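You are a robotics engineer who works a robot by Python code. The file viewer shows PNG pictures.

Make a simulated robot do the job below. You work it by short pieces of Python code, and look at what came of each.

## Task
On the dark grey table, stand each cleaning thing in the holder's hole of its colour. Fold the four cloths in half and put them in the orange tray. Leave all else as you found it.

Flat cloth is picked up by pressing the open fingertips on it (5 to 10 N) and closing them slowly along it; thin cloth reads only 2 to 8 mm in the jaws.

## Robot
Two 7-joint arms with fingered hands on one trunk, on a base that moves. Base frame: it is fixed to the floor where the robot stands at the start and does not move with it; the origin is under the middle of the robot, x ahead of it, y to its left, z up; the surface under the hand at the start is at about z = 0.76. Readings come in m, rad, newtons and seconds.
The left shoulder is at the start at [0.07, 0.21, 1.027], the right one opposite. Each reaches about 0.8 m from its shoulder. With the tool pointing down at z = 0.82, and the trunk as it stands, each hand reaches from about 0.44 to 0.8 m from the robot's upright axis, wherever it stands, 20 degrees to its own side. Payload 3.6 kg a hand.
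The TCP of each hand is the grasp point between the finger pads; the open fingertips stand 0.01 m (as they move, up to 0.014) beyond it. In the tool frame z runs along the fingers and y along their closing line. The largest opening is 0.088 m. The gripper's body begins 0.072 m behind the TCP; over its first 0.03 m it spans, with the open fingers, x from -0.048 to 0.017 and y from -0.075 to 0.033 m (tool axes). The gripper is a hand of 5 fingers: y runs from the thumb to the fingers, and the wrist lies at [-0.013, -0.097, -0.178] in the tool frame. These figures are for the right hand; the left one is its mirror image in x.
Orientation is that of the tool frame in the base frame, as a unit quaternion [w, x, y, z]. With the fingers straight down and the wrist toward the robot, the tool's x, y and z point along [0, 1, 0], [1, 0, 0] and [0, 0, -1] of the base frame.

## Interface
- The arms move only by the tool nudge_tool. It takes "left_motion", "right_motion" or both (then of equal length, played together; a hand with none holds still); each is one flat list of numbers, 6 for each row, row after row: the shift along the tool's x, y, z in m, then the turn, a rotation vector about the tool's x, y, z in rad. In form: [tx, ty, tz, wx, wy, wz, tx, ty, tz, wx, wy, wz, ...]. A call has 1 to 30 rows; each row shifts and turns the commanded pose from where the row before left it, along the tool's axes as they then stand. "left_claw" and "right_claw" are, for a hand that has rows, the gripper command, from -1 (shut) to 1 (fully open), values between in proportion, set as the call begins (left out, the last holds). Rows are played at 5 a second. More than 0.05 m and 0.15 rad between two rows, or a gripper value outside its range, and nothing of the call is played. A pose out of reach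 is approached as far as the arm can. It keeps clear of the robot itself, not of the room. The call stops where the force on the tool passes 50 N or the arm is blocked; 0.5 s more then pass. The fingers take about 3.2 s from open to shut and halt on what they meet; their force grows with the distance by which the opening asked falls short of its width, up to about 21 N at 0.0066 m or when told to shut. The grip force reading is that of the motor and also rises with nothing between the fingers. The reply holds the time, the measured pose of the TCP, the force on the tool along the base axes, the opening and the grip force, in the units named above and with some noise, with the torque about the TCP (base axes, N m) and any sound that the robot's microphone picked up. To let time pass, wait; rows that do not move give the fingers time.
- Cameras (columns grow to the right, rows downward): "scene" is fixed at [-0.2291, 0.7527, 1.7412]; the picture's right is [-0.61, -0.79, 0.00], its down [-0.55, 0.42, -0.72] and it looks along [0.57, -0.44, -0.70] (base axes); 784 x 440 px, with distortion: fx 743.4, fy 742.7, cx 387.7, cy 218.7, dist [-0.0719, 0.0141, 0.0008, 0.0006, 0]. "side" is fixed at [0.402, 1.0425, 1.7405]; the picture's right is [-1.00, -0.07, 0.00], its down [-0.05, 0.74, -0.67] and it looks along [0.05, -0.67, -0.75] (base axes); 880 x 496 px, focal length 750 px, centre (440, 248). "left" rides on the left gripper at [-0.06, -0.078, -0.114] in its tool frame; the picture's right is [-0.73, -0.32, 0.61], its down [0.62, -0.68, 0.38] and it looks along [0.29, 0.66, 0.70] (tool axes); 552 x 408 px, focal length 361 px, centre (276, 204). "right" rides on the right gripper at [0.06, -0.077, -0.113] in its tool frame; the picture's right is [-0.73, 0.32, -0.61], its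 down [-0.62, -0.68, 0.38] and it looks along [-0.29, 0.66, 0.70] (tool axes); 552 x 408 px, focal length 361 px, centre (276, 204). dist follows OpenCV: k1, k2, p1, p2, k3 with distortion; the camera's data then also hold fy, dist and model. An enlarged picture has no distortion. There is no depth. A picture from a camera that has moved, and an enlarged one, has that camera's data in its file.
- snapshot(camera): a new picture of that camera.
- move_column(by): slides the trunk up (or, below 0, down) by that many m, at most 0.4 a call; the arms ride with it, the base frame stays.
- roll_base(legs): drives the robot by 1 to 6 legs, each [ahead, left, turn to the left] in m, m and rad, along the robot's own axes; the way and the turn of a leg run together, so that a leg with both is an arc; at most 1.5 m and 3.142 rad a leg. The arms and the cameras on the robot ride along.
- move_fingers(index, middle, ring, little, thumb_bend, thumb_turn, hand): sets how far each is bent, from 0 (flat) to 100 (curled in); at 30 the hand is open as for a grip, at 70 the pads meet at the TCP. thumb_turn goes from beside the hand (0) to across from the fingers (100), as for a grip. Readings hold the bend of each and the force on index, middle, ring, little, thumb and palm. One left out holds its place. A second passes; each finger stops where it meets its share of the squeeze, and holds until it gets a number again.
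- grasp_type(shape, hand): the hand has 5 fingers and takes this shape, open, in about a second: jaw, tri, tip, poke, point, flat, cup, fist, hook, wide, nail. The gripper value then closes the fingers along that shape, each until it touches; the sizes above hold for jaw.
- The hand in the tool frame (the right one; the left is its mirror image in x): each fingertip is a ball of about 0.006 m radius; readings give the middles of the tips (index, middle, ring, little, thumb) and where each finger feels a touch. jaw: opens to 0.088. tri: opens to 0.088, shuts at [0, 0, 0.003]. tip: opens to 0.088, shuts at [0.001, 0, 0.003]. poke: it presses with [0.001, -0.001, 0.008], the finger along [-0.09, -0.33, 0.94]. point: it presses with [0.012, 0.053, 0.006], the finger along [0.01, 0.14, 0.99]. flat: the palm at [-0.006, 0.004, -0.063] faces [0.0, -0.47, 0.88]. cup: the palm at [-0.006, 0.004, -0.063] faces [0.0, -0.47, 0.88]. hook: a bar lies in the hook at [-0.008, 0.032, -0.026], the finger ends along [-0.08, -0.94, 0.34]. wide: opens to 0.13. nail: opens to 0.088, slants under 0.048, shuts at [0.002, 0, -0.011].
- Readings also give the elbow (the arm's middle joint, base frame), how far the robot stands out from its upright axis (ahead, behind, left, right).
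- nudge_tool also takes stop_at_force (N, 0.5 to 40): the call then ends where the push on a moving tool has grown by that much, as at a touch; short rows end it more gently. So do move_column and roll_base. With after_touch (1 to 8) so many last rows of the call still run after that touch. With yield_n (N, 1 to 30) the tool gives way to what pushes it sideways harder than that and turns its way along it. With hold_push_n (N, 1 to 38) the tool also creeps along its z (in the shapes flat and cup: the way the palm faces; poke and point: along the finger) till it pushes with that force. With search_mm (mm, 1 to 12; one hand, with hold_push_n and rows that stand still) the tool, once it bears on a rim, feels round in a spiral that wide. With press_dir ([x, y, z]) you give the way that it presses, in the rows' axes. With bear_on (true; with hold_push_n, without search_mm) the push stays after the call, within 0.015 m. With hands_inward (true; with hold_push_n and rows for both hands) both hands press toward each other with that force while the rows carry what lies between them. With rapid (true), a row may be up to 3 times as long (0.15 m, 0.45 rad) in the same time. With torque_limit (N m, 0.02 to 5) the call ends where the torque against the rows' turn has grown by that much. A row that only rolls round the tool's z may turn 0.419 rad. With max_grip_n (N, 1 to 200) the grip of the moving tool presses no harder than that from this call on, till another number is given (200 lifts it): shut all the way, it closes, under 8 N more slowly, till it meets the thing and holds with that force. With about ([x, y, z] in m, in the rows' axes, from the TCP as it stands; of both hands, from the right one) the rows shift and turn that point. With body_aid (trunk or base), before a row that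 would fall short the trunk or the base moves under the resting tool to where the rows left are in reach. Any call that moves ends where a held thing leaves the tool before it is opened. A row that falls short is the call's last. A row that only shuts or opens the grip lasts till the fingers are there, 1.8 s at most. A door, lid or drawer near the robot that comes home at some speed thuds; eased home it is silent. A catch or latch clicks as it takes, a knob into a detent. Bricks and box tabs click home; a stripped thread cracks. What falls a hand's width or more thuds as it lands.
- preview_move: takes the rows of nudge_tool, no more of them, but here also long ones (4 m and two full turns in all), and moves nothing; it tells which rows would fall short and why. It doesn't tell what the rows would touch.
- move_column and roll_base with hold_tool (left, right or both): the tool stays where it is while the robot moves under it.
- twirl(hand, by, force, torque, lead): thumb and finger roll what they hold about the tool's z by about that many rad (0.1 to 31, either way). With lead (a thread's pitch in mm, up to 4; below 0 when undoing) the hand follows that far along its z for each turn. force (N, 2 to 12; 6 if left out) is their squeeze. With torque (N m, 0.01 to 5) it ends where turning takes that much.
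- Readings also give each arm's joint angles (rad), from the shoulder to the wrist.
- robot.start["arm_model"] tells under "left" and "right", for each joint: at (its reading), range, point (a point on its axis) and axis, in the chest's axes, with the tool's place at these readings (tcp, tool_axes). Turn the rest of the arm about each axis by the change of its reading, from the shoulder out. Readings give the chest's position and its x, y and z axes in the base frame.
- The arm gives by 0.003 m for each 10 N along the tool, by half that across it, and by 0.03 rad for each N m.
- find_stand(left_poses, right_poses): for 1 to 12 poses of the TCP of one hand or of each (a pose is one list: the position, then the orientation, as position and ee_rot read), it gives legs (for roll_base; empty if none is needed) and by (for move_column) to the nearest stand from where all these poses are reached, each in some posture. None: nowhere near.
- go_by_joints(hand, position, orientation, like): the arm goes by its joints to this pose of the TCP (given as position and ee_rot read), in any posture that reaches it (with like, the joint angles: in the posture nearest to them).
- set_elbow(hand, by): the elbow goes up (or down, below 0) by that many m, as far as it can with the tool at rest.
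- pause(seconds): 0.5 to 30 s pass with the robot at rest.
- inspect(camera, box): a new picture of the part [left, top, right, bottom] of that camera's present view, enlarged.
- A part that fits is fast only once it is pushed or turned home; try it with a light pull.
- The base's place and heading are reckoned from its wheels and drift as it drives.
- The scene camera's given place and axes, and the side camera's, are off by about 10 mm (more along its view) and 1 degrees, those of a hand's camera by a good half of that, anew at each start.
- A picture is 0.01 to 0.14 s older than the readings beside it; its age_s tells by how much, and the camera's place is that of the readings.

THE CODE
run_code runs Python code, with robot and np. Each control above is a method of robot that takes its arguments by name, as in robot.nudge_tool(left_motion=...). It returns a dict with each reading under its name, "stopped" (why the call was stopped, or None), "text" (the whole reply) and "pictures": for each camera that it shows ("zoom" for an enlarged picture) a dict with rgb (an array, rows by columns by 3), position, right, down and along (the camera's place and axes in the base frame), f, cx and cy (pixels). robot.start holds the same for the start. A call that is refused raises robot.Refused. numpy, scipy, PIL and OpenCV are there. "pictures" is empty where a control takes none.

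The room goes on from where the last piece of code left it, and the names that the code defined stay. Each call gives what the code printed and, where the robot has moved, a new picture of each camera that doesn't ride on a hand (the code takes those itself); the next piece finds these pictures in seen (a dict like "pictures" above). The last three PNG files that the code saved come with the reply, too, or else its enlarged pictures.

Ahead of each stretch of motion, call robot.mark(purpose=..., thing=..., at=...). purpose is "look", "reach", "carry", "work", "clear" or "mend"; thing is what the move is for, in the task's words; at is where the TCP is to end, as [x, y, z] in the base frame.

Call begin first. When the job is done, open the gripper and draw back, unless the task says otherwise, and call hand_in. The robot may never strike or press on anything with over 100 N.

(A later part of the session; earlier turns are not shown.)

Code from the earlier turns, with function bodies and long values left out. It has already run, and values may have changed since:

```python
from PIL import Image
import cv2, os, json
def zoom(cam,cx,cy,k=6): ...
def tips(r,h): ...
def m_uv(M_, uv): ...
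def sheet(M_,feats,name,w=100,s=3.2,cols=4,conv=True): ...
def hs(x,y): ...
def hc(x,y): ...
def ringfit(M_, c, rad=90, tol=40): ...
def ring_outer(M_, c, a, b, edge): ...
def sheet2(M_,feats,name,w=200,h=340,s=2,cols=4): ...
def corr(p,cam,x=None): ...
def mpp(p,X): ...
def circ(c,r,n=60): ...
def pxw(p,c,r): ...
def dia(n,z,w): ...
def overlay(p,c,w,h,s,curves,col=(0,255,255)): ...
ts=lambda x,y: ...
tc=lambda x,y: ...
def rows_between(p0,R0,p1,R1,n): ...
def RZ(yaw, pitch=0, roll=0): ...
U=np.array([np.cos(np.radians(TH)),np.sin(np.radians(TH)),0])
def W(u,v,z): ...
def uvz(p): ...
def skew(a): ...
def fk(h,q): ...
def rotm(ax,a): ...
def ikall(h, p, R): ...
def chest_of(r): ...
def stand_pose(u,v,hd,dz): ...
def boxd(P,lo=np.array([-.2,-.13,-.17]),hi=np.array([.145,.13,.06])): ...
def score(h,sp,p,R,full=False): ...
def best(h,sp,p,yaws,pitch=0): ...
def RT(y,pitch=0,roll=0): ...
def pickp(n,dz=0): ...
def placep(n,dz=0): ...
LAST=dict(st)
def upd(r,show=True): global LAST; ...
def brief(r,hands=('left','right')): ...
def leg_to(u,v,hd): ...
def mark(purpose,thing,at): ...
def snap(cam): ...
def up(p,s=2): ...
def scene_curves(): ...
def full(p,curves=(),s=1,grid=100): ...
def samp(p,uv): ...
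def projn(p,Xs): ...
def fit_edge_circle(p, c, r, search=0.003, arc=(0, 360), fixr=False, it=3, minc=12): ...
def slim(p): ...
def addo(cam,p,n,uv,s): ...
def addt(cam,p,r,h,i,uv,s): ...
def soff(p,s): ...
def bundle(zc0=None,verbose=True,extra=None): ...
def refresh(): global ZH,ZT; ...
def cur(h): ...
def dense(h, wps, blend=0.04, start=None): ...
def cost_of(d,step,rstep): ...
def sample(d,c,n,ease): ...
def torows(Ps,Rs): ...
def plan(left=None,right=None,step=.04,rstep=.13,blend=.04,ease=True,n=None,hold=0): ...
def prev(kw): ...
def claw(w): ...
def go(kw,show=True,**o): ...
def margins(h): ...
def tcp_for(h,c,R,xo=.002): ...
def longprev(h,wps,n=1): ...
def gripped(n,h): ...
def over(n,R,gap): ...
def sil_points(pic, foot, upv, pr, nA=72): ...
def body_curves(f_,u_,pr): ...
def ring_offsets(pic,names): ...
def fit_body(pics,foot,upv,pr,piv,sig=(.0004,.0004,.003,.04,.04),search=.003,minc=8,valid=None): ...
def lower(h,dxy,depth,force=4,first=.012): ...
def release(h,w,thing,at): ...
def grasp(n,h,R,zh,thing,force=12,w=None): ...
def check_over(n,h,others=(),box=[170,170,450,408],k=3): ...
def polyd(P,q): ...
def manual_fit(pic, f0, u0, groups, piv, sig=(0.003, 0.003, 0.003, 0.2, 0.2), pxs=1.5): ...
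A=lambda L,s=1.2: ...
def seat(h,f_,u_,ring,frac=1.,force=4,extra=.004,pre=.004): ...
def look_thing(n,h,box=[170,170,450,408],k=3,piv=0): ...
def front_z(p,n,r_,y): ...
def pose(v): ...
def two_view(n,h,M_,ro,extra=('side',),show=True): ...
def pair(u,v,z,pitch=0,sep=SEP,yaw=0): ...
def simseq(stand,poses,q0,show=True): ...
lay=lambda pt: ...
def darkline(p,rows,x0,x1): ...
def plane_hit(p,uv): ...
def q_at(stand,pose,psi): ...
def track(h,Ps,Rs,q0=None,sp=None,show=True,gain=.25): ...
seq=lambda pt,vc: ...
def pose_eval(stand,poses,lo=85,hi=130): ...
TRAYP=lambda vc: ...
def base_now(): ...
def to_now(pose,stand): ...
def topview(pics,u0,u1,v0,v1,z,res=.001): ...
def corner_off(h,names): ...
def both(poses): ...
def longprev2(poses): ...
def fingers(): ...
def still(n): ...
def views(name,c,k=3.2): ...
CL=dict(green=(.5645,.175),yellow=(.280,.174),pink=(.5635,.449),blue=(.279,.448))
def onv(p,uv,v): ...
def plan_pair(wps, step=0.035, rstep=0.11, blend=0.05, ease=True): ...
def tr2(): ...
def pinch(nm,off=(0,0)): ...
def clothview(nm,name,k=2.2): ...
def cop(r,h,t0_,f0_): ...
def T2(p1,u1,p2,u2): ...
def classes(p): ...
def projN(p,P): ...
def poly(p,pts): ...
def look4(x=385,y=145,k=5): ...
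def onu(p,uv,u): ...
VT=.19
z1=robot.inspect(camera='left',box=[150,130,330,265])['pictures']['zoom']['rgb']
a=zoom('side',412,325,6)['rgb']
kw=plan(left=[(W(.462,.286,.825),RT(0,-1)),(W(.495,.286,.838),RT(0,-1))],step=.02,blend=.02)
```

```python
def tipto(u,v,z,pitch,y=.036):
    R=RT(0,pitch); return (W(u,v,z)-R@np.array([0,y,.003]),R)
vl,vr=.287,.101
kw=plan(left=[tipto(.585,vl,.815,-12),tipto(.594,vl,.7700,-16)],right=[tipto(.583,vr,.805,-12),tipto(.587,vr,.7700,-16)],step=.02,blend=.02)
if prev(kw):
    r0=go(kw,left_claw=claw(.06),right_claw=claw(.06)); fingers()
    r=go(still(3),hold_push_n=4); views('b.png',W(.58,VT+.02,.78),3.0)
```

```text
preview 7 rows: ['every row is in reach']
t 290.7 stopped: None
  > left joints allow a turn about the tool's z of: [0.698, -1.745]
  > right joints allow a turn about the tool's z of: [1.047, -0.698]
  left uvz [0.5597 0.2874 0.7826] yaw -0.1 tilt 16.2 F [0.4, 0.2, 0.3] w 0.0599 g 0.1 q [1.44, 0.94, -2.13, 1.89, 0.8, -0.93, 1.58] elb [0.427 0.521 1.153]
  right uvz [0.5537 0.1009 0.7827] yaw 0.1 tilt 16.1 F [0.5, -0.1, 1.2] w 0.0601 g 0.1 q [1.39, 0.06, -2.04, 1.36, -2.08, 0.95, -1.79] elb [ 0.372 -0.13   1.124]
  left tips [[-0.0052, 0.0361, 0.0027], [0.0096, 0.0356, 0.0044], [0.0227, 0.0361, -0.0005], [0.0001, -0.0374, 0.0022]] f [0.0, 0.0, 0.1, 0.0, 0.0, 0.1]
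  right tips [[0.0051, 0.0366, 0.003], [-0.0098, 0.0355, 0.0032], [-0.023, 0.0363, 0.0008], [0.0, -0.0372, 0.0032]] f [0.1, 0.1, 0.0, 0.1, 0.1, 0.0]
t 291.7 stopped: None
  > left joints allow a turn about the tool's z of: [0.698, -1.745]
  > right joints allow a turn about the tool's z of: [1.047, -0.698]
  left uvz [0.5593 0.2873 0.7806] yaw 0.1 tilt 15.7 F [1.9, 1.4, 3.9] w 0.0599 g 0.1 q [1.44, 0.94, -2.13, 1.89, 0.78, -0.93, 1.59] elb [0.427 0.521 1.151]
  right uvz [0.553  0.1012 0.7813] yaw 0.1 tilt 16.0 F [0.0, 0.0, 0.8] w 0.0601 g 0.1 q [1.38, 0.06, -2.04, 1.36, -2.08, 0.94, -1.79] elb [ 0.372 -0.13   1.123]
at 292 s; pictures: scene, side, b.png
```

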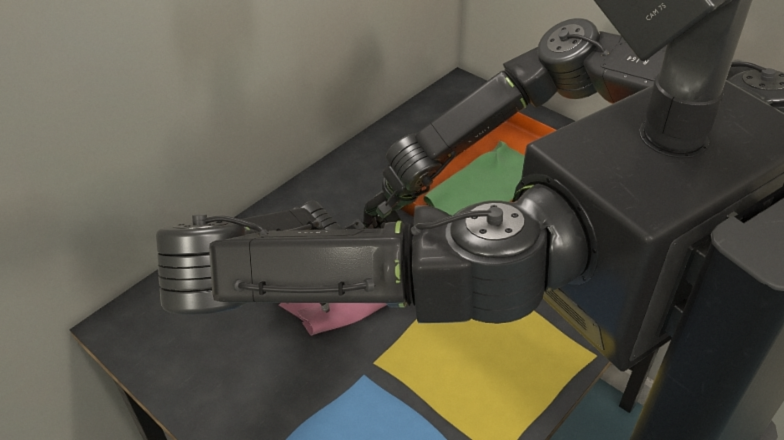

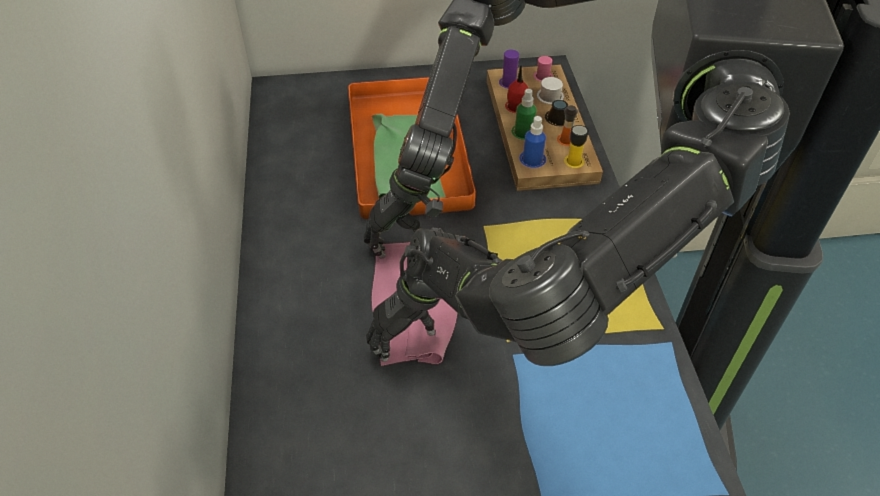

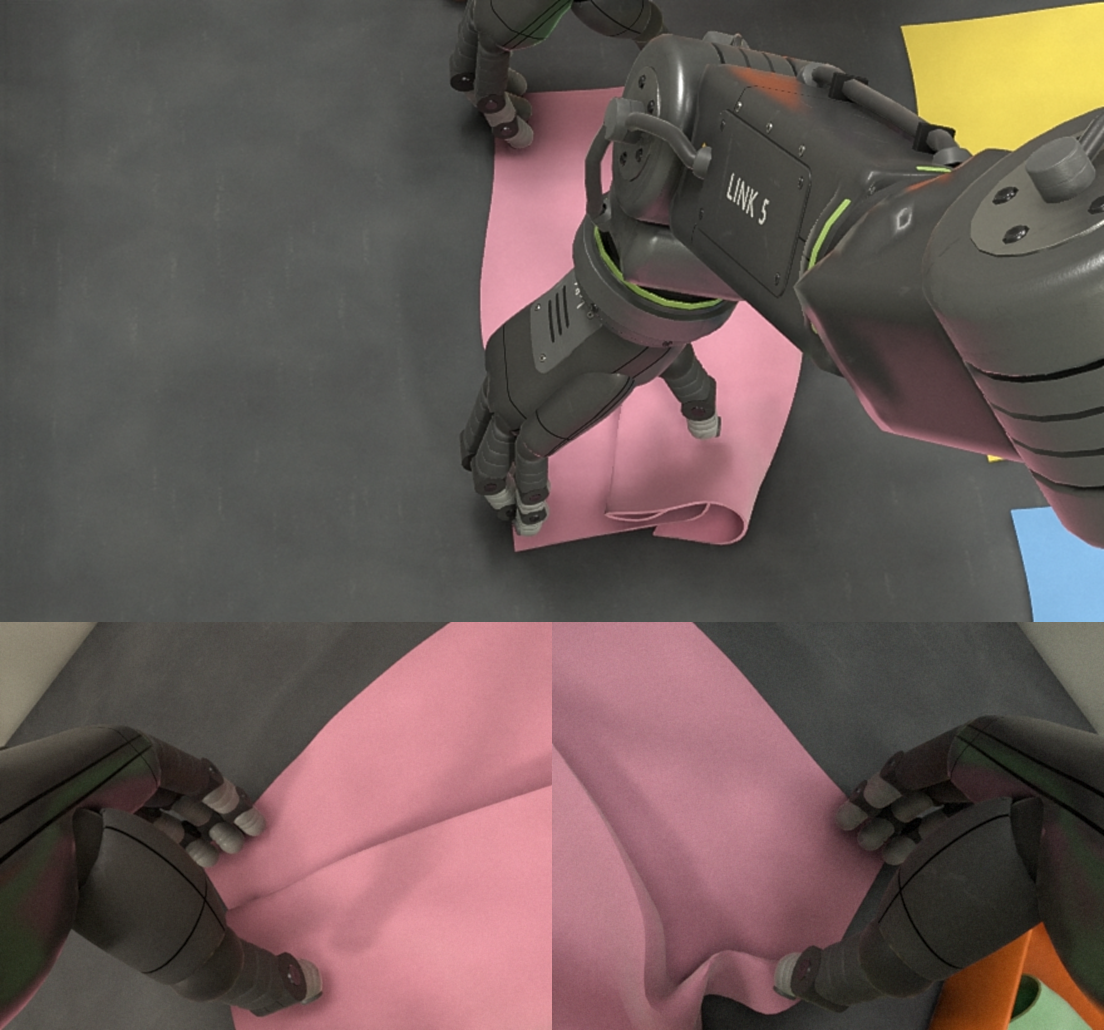

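```python
def slide(h,d,n,pre=0):
    R=cur(h)[1]; w=np.sin(np.pi*(np.arange(n)+.5)/n)+.35; w/=w.sum(); return [0.]*6*pre+[float(x) for k in w for x in list(R.T@d*k)+[0,0,0]]
r=go(dict(left_motion=slide('left',U*.09,9,3),right_motion=slide('right',U*.09,9,3)),hold_push_n=4); views('b.png',W(.61,VT+.02,.78),2.8); CL['pink']=(.58,VT); ps=clothview('pink','top.png')
```

```text
t 294.8 stopped: None
  > left joints allow a turn about the tool's z of: [0.524, -1.396]
  > right joints allow a turn about the tool's z of: [0.349, -0.349]
  left uvz [0.6448 0.286  0.7804] yaw -0.1 tilt 15.0 F [-6.1, -1.0, 15.5] w 0.0614 g 0.1 q [1.42, 0.79, -2.07, 1.5, 1.04, -0.8, 1.29] elb [0.449 0.483 1.145]
  right uvz [0.6376 0.102  0.7798] yaw 0.2 tilt 15.0 F [-7.4, -1.8, 18.1] w 0.0605 g 0.1 q [1.27, -0.17, -1.94, 0.72, -1.84, 0.86, -2.28] elb [ 0.371 -0.058  1.096]
at 295 s; pictures: scene, side, b.png, top.png
```

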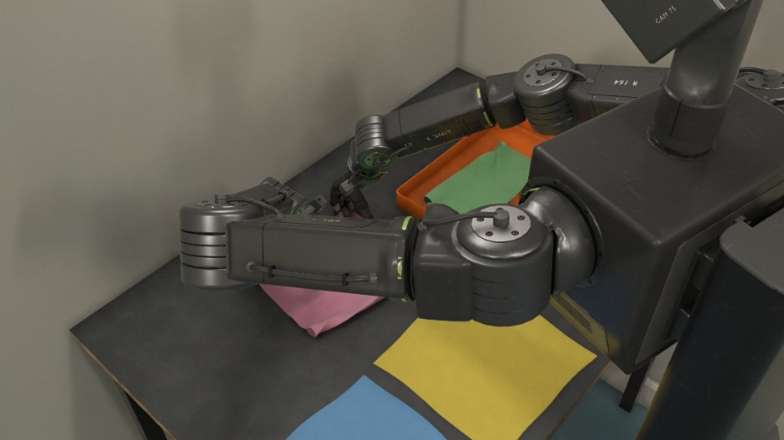

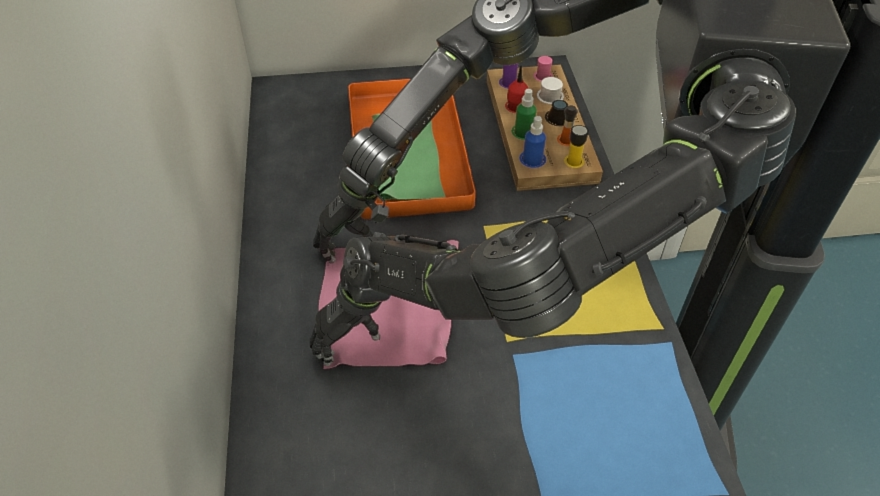

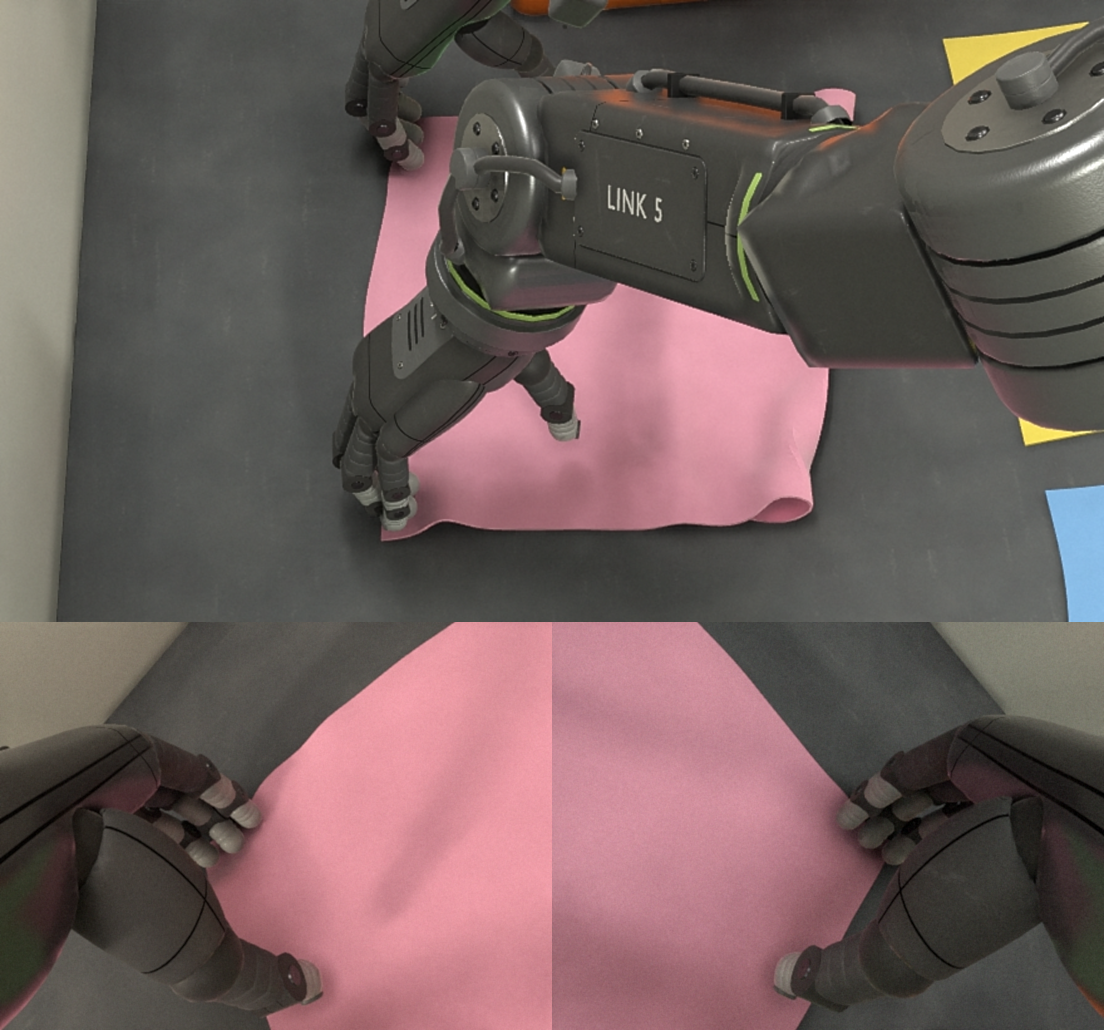

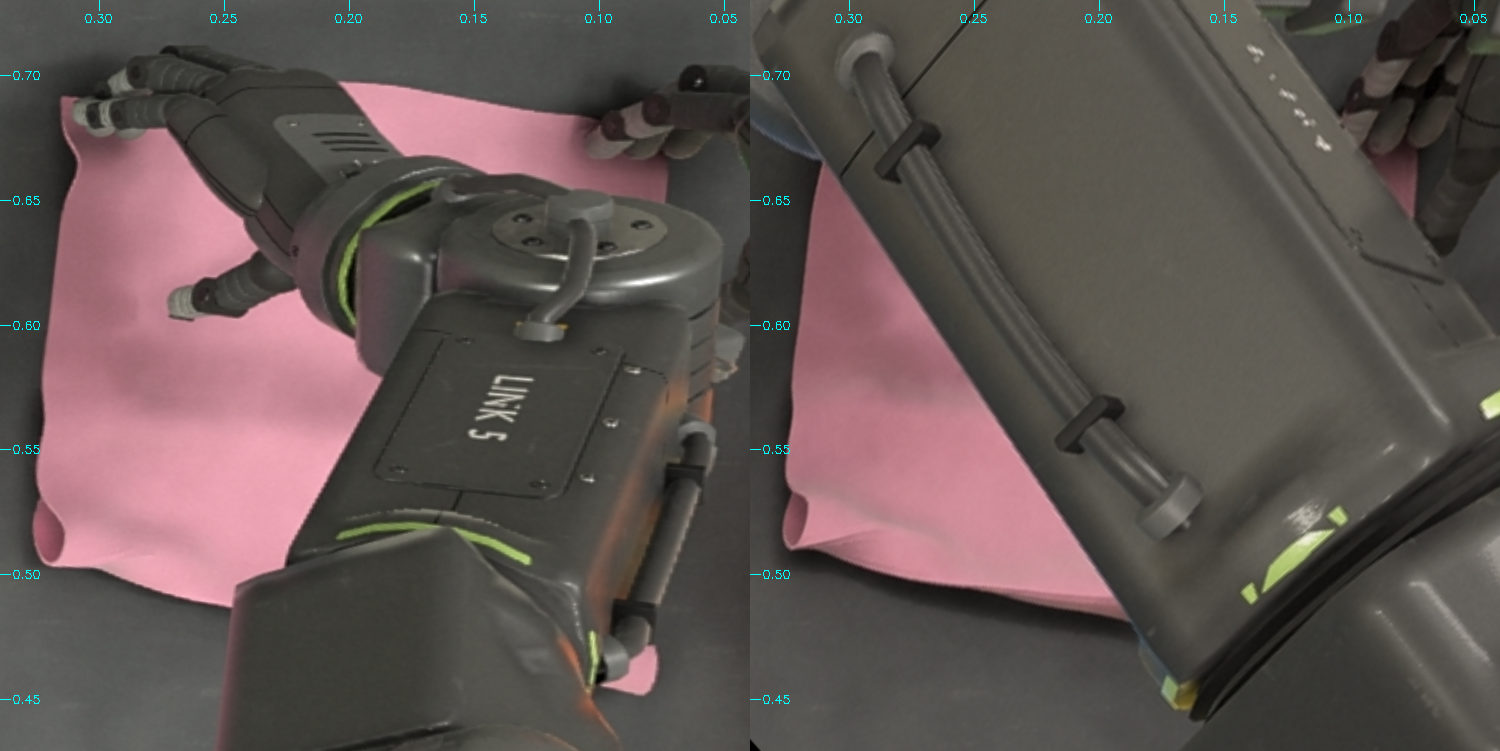

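```python
def relrows(poses): return torows(np.array([p for p,R in poses]),np.array([R for p,R in poses]))
ps_=[tipto(.68,.2,.768+dz,p) for dz,p in[(0,-16),(.003,-13.5),(.004,-8.5),(.004,-3),(.004,.5)]]
rows=relrows(ps_); print(np.round(rows,4).reshape(-1,6))
r0=go(dict(left_motion=rows,right_motion=rows))
print({h:(r0[h+'_wrist_force'],r0[h+'_torque']) for h in('left','right')})
```

```text
[[ 0.     -0.0009 -0.0013 -0.0436 -0.      0.    ]
 [-0.     -0.0004  0.0022 -0.0873  0.     -0.    ]
 [-0.     -0.0001  0.0035 -0.096   0.     -0.    ]
 [-0.     -0.0001  0.0022 -0.0611 -0.     -0.    ]]
t 296.5 stopped: None
  > left joints allow a turn about the tool's z of: [0.873, -1.92]
  > right joints allow a turn about the tool's z of: [0.873, -0.524]
  left uvz [0.6448 0.2872 0.7703] yaw 0.4 tilt 0.7 F [-1.1, 0.1, 8.2] w 0.0617 g 5.0 q [1.32, 0.87, -2.04, 1.68, 0.44, -0.87, 1.73] elb [0.433 0.503 1.125]
  right uvz [0.6376 0.102  0.7704] yaw 0.2 tilt 0.7 F [-1.4, 0.4, 8.6] w 0.0617 g 0.0 q [1.23, -0.01, -1.92, 1.08, -2.46, 0.83, -1.77] elb [ 0.362 -0.106  1.08 ]
{'left': ([-1.1, 0.1, 8.2], [0.02, -0.06, -0.01]), 'right': ([-1.4, 0.4, 8.6], [-0.05, -0.01, 0.0])}
at 297 s; pictures: scene, side
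```

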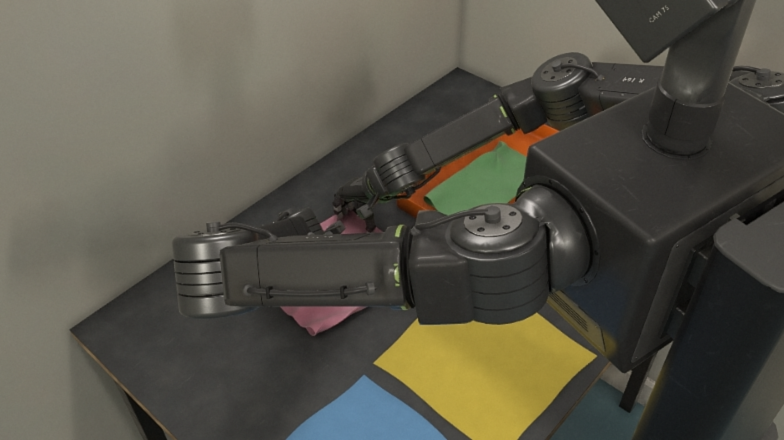

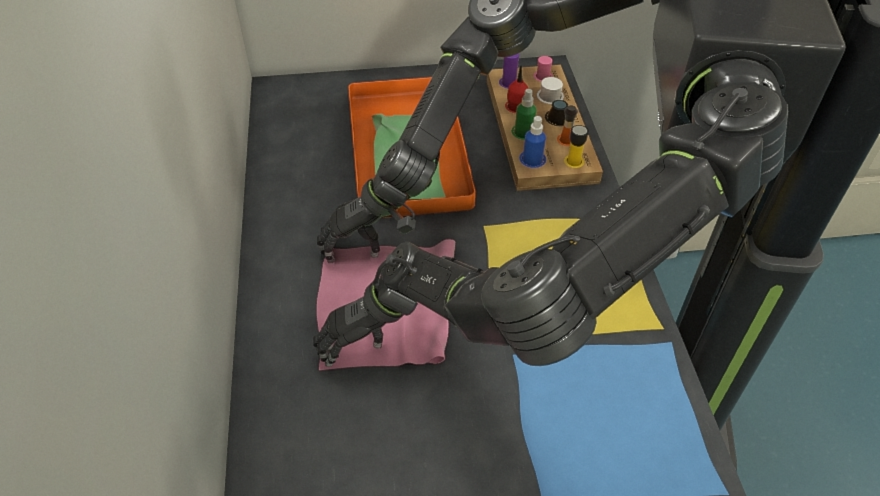

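```python
for h in('left','right'): cop(r0,h,np.array([-.02,.06,-.02]),np.array([.3,.2,.3])); cop(r0,h,np.zeros(3),np.zeros(3))
fingers(); views('b.png',W(.63,VT+.02,.78),3.0)
```

```text
left force [-1.4  0.2  7.9] torque [ 0.02 -0.13  0.01] centre of pressure along u 0.017
left force [-1.1  0.3  8.2] torque [ 0.01 -0.06 -0.01] centre of pressure along u 0.009
right force [-1.6  0.5  8.3] torque [-0.04 -0.06  0.02] centre of pressure along u 0.009
right force [-1.3  0.7  8.6] torque [-0.05 -0.    0.  ] centre of pressure along u 0.001
  left tips [[-0.0052, 0.0374, 0.0033], [0.0088, 0.0377, 0.0028], [0.0227, 0.0361, -0.0005], [0.0001, -0.0374, 0.0022]] f [0.1, 0.1, 0.0, 0.0, 0.0, 0.0]
  right tips [[0.0048, 0.0351, 0.0037], [-0.009, 0.0384, 0.0026], [-0.023, 0.0363, 0.0008], [0.0004, -0.0367, 0.0022]] f [0.1, 0.0, 0.1, 0.1, 0.0, 0.0]
at 297 s; pictures: b.png
```

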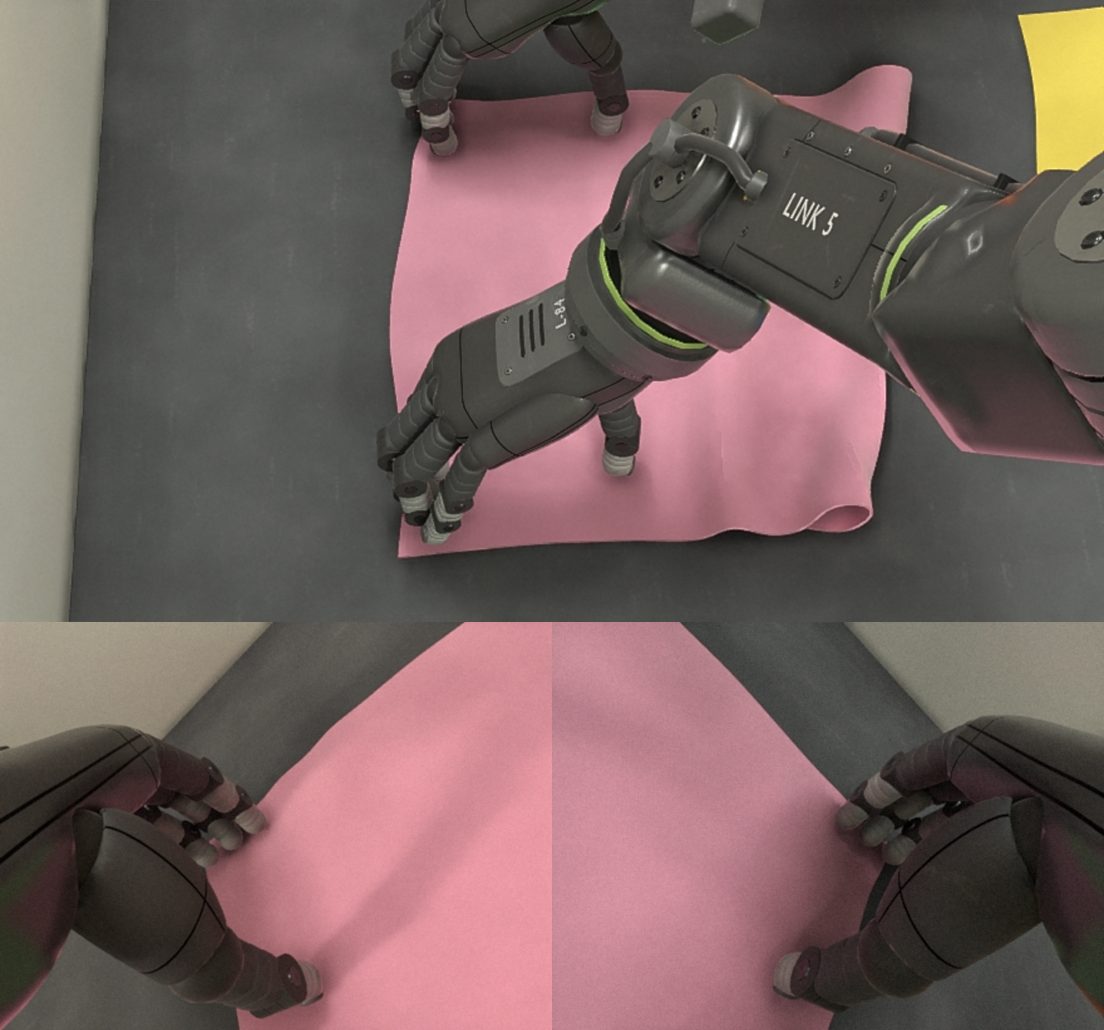

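```python
r=go(still(9),hold_push_n=8,left_claw=-1,right_claw=-1,max_grip_n=200); fingers(); views('b.png',W(.63,VT+.02,.78),3.0); ps=clothview('pink','top.png')
```

```text
t 299.1 stopped: stopped in row 1 (left hand): the held thing left the tool; the commanded pose is now the measured one
  > left joints allow a turn about the tool's z of: [0.873, -2.094]
  > right joints allow a turn about the tool's z of: [0.873, -0.524]
  > stopped in row 1 (left hand): the held thing left the tool; the commanded pose is now the measured one
  left uvz [0.6468 0.2874 0.7709] yaw 0.4 tilt 0.9 F [1.6, 1.9, 6.9] w 0.0 g 0.1 q [1.31, 0.87, -2.03, 1.69, 0.44, -0.87, 1.74] elb [0.432 0.504 1.125]
  right uvz [0.6393 0.1019 0.7711] yaw 0.2 tilt 0.3 F [1.4, 0.3, 2.5] w 0.0257 g 0.1 q [1.23, -0.0, -1.92, 1.08, -2.45, 0.84, -1.78] elb [ 0.363 -0.106  1.081]
  left tips [[-0.005, 0.0074, 0.0029], [0.0083, 0.0051, 0.0032], [0.0233, 0.0004, -0.0001], [-0.0003, -0.0024, 0.0034]] f [0.1, 0.0, 0.1, 0.1, 0.1, 0.1]
  right tips [[0.0051, 0.0223, 0.003], [-0.0089, 0.0134, 0.0038], [-0.0231, -0.0015, -0.0006], [-0.0005, -0.0211, 0.0017]] f [0.0, 0.0, 0.0, 0.1, 0.0, 0.0]
at 300 s; pictures: scene, side, b.png, top.png
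```

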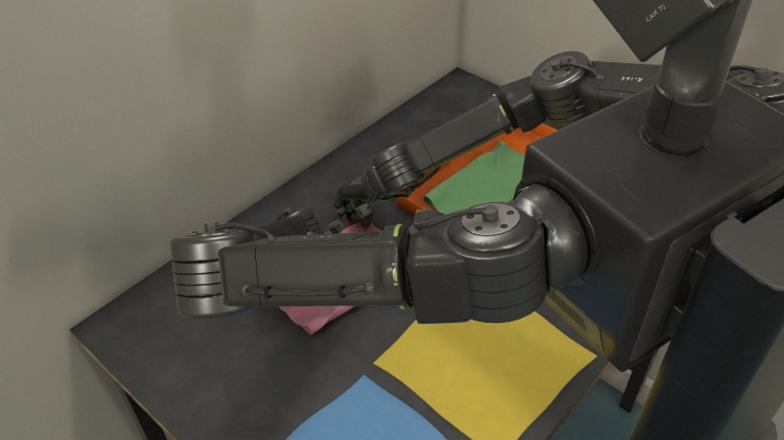

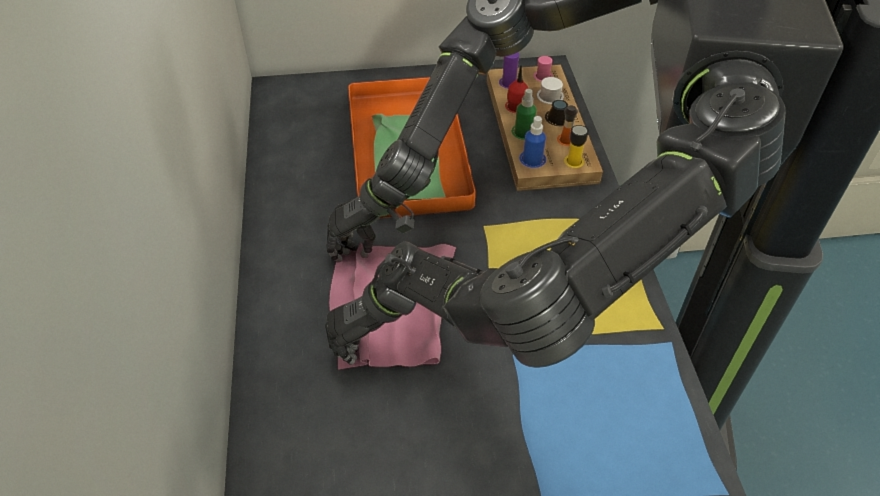

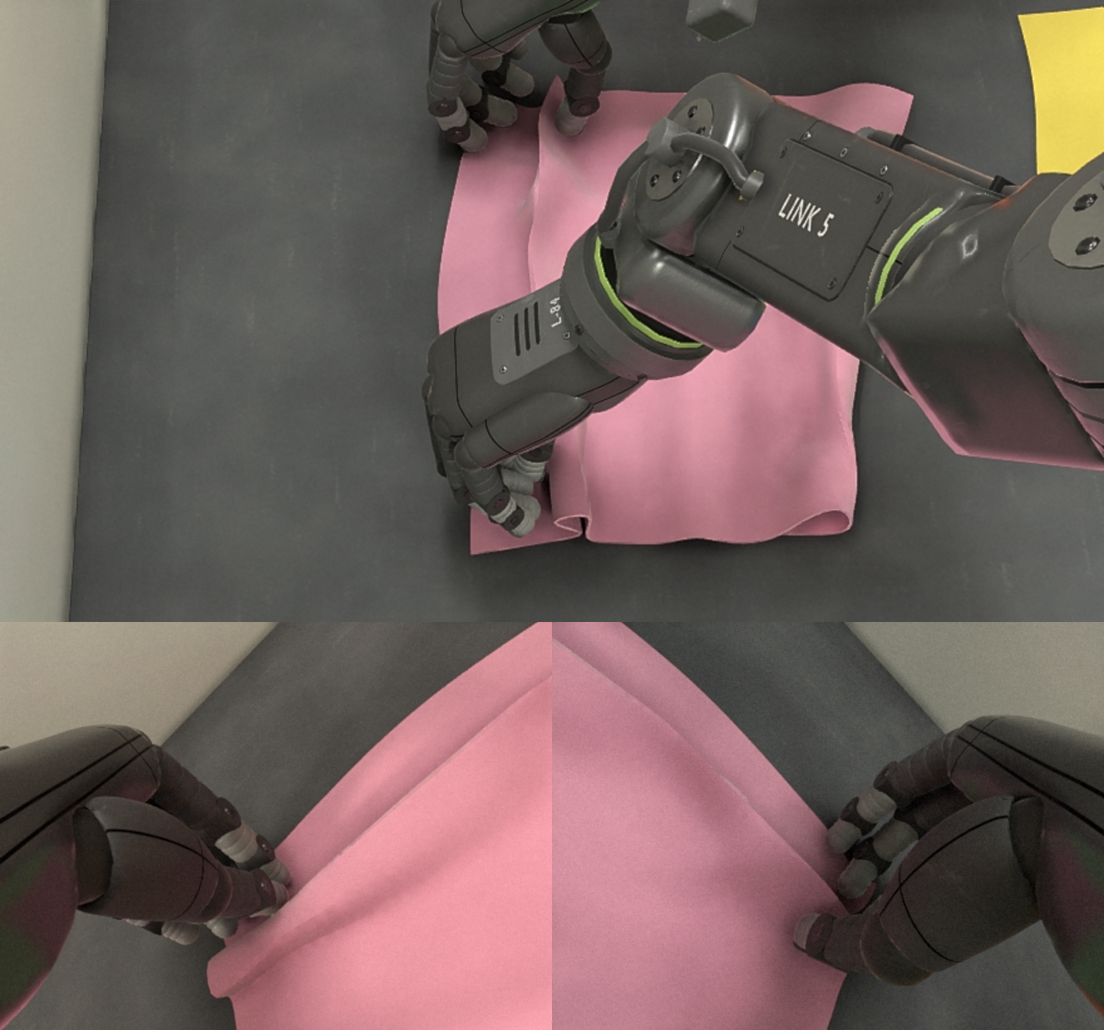

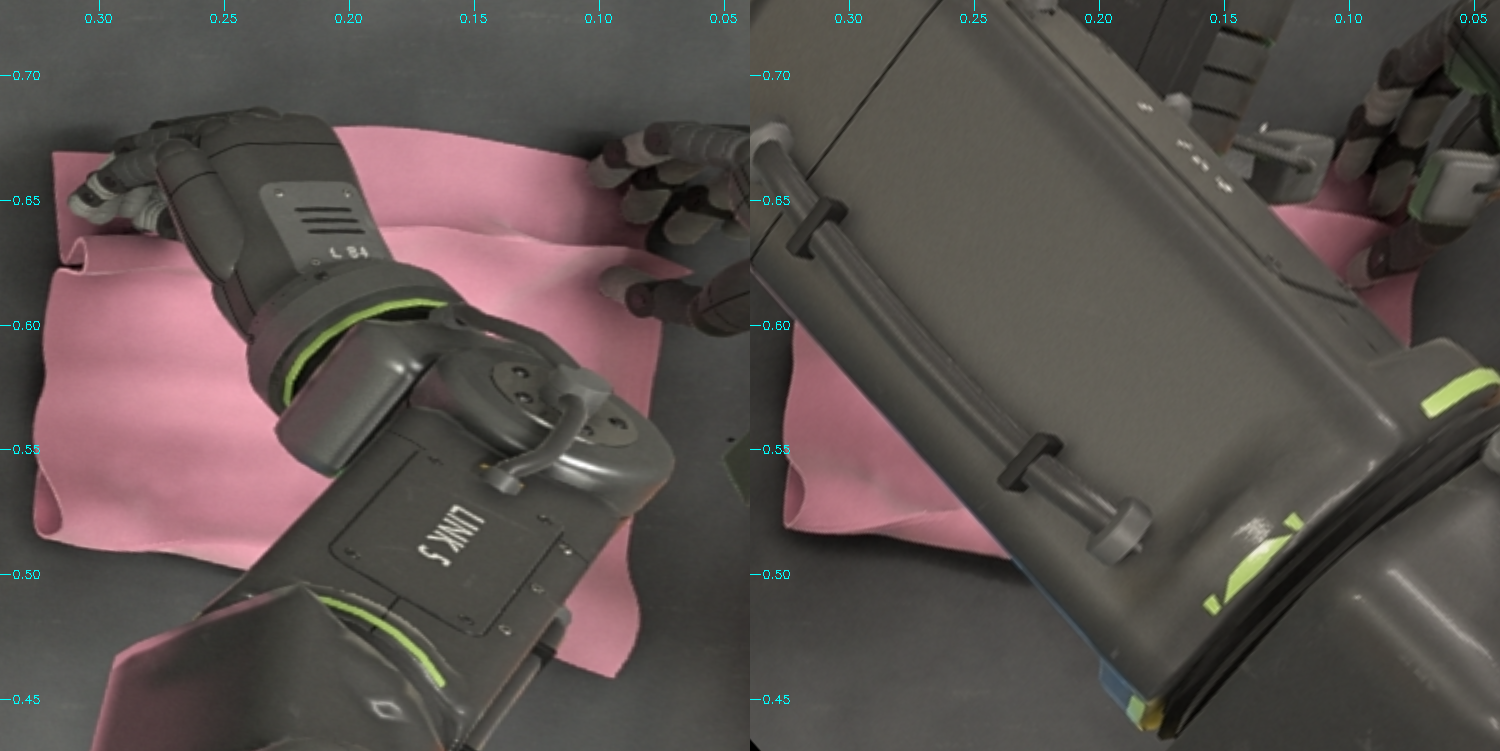

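```python
Rl=RT(0,1.5)
go(plan(left=[(W(.643,.287,.790),Rl)],step=.012),show=False)
r0=go(plan(left=[(W(.631,.287,.789),Rl),(W(.629,.287,.7735),Rl)],step=.007,blend=.006),left_claw=claw(.036))
t0_,f0_=np.array(r0['left_torque']),np.array(r0['left_wrist_force'])
r=go(still(5),hold_push_n=7); cop(r,'left',t0_,f0_); cop(r,'right',np.array([-.01,.03,-.01]),np.array([.3,.2,.3])); fingers(); views('b.png',W(.63,VT+.02,.78),3.0)
```

```text
t 302.7 stopped: None
  > left joints allow a turn about the tool's z of: [2.618, -2.269]
  left uvz [0.6293 0.2871 0.7736] yaw -0.1 tilt 1.4 F [1.4, 0.6, 0.9] w 0.0345 g 0.2 q [1.3, 0.9, -2.02, 1.77, 0.39, -0.93, 1.75] elb [0.426 0.513 1.123]
t 304.0 stopped: None
  > left joints allow a turn about the tool's z of: [1.047, -2.269]
  > right joints allow a turn about the tool's z of: [0.873, -0.524]
  left uvz [0.6291 0.287  0.7708] yaw -0.1 tilt 1.3 F [0.4, 0.5, 7.1] w 0.0363 g 0.1 q [1.29, 0.9, -2.01, 1.75, 0.39, -0.92, 1.75] elb [0.426 0.512 1.121]
  right uvz [0.6388 0.102  0.7715] yaw 0.2 tilt 0.4 F [-0.7, -0.2, 6.9] w 0.0023 g 20.9 q [1.23, -0.01, -1.92, 1.08, -2.45, 0.83, -1.78] elb [ 0.364 -0.105  1.081]
left force [-1.   0.1  6.2] torque [-0.    0.05  0.02] centre of pressure along u -0.007
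right force [-1.1 -0.2  6.6] torque [-0.06  0.03  0.01] centre of pressure along u -0.004
  left tips [[-0.005, 0.0247, 0.0033], [0.0085, 0.0241, 0.0029], [0.0228, 0.0241, -0.0003], [0.0001, -0.0252, 0.0031]] f [0.0, 0.1, 0.0, 0.0, 0.1, 0.1]
  right tips [[0.0057, 0.0125, 0.0022], [-0.0101, -0.0012, 0.004], [-0.0232, -0.0008, -0.0002], [0.0044, -0.0033, -0.0005]] f [0.0, 0.1, 0.0, 0.0, 0.1, 0.0]
at 304 s; pictures: scene, side, b.png
```

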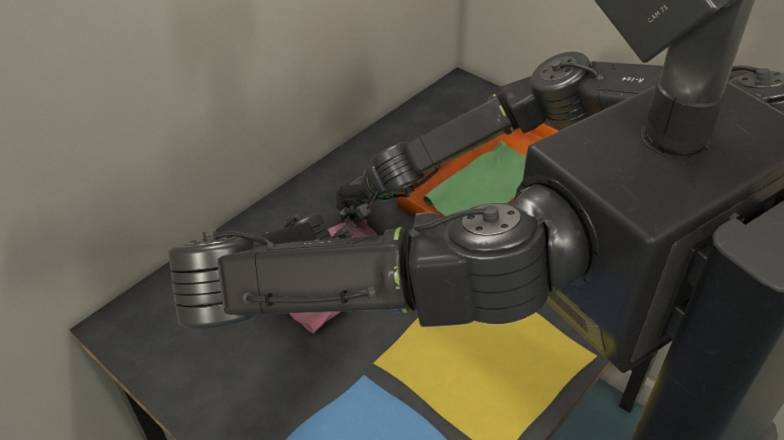

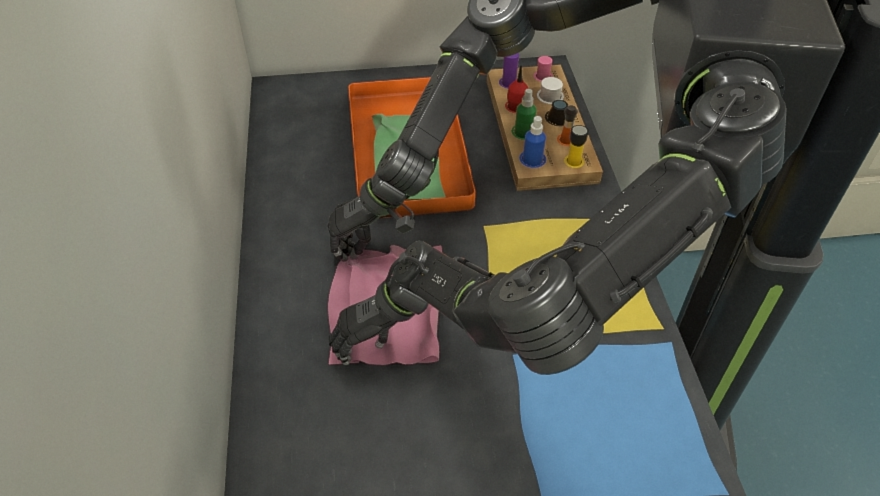

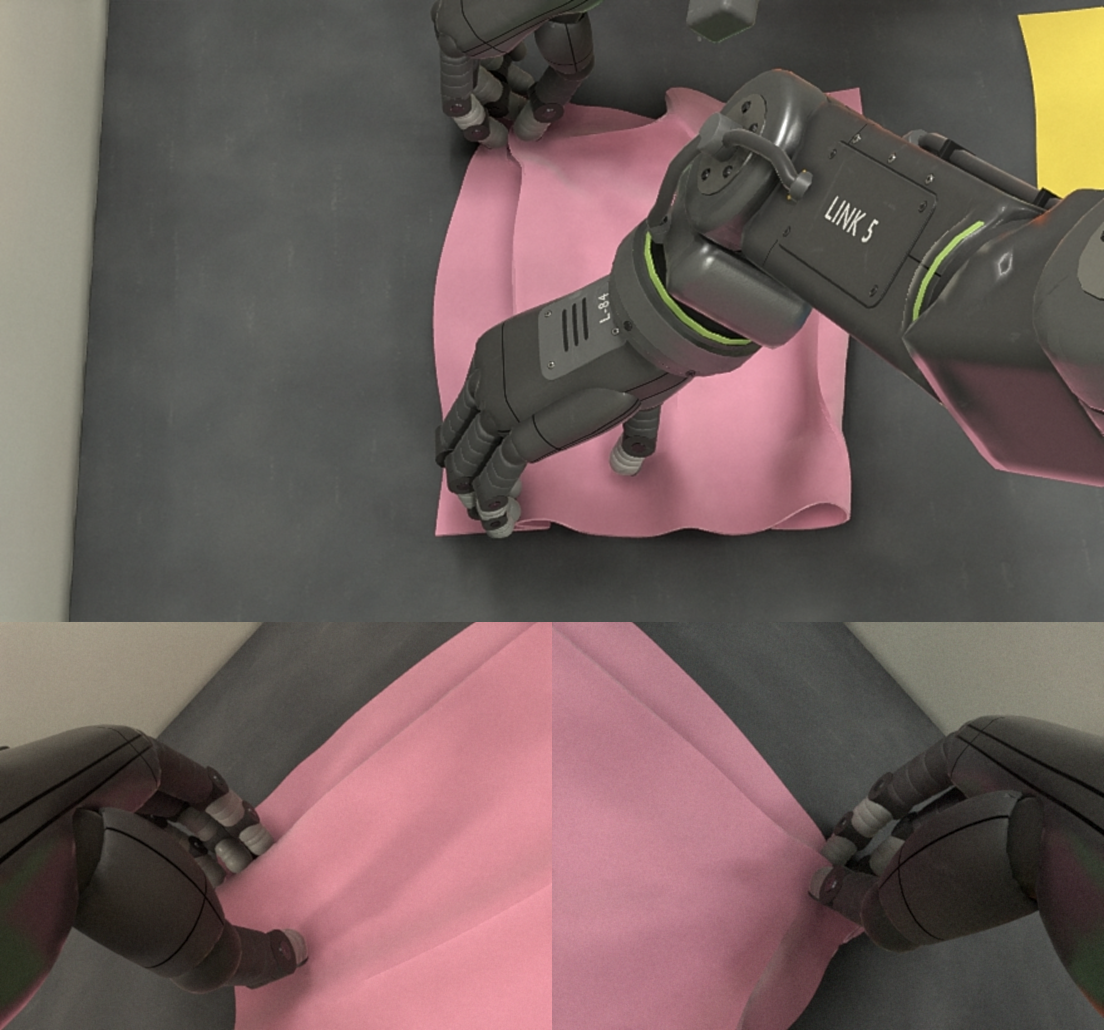

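```python
r=go(dict(left_motion=[0.]*6*6),hold_push_n=7,left_claw=-1); fingers(); views('b.png',W(.63,VT+.02,.78),3.0); ps=clothview('pink','top.png')
```

```text
t 307.5 stopped: None
  > left joints allow a turn about the tool's z of: [1.047, -2.269]
  left uvz [0.6289 0.2869 0.7709] yaw -0.1 tilt 1.4 F [-0.3, 1.2, 7.8] w 0.0 g 21.0 q [1.28, 0.9, -2.01, 1.75, 0.38, -0.92, 1.75] elb [0.426 0.512 1.121]
  left tips [[-0.0042, -0.0006, 0.0026], [0.0097, -0.0019, 0.0021], [0.0235, -0.0012, 0.001], [-0.0016, -0.0124, 0.0017]] f [0.1, 0.0, 0.0, 0.0, 0.0, 0.0]
  right tips [[0.0057, 0.0125, 0.0022], [-0.0101, -0.0012, 0.004], [-0.0232, -0.0008, -0.0002], [0.0044, -0.0033, -0.0005]] f [0.0, 0.0, 0.1, 0.0, 0.1, 0.0]
at 308 s; pictures: scene, side, b.png, top.png
```

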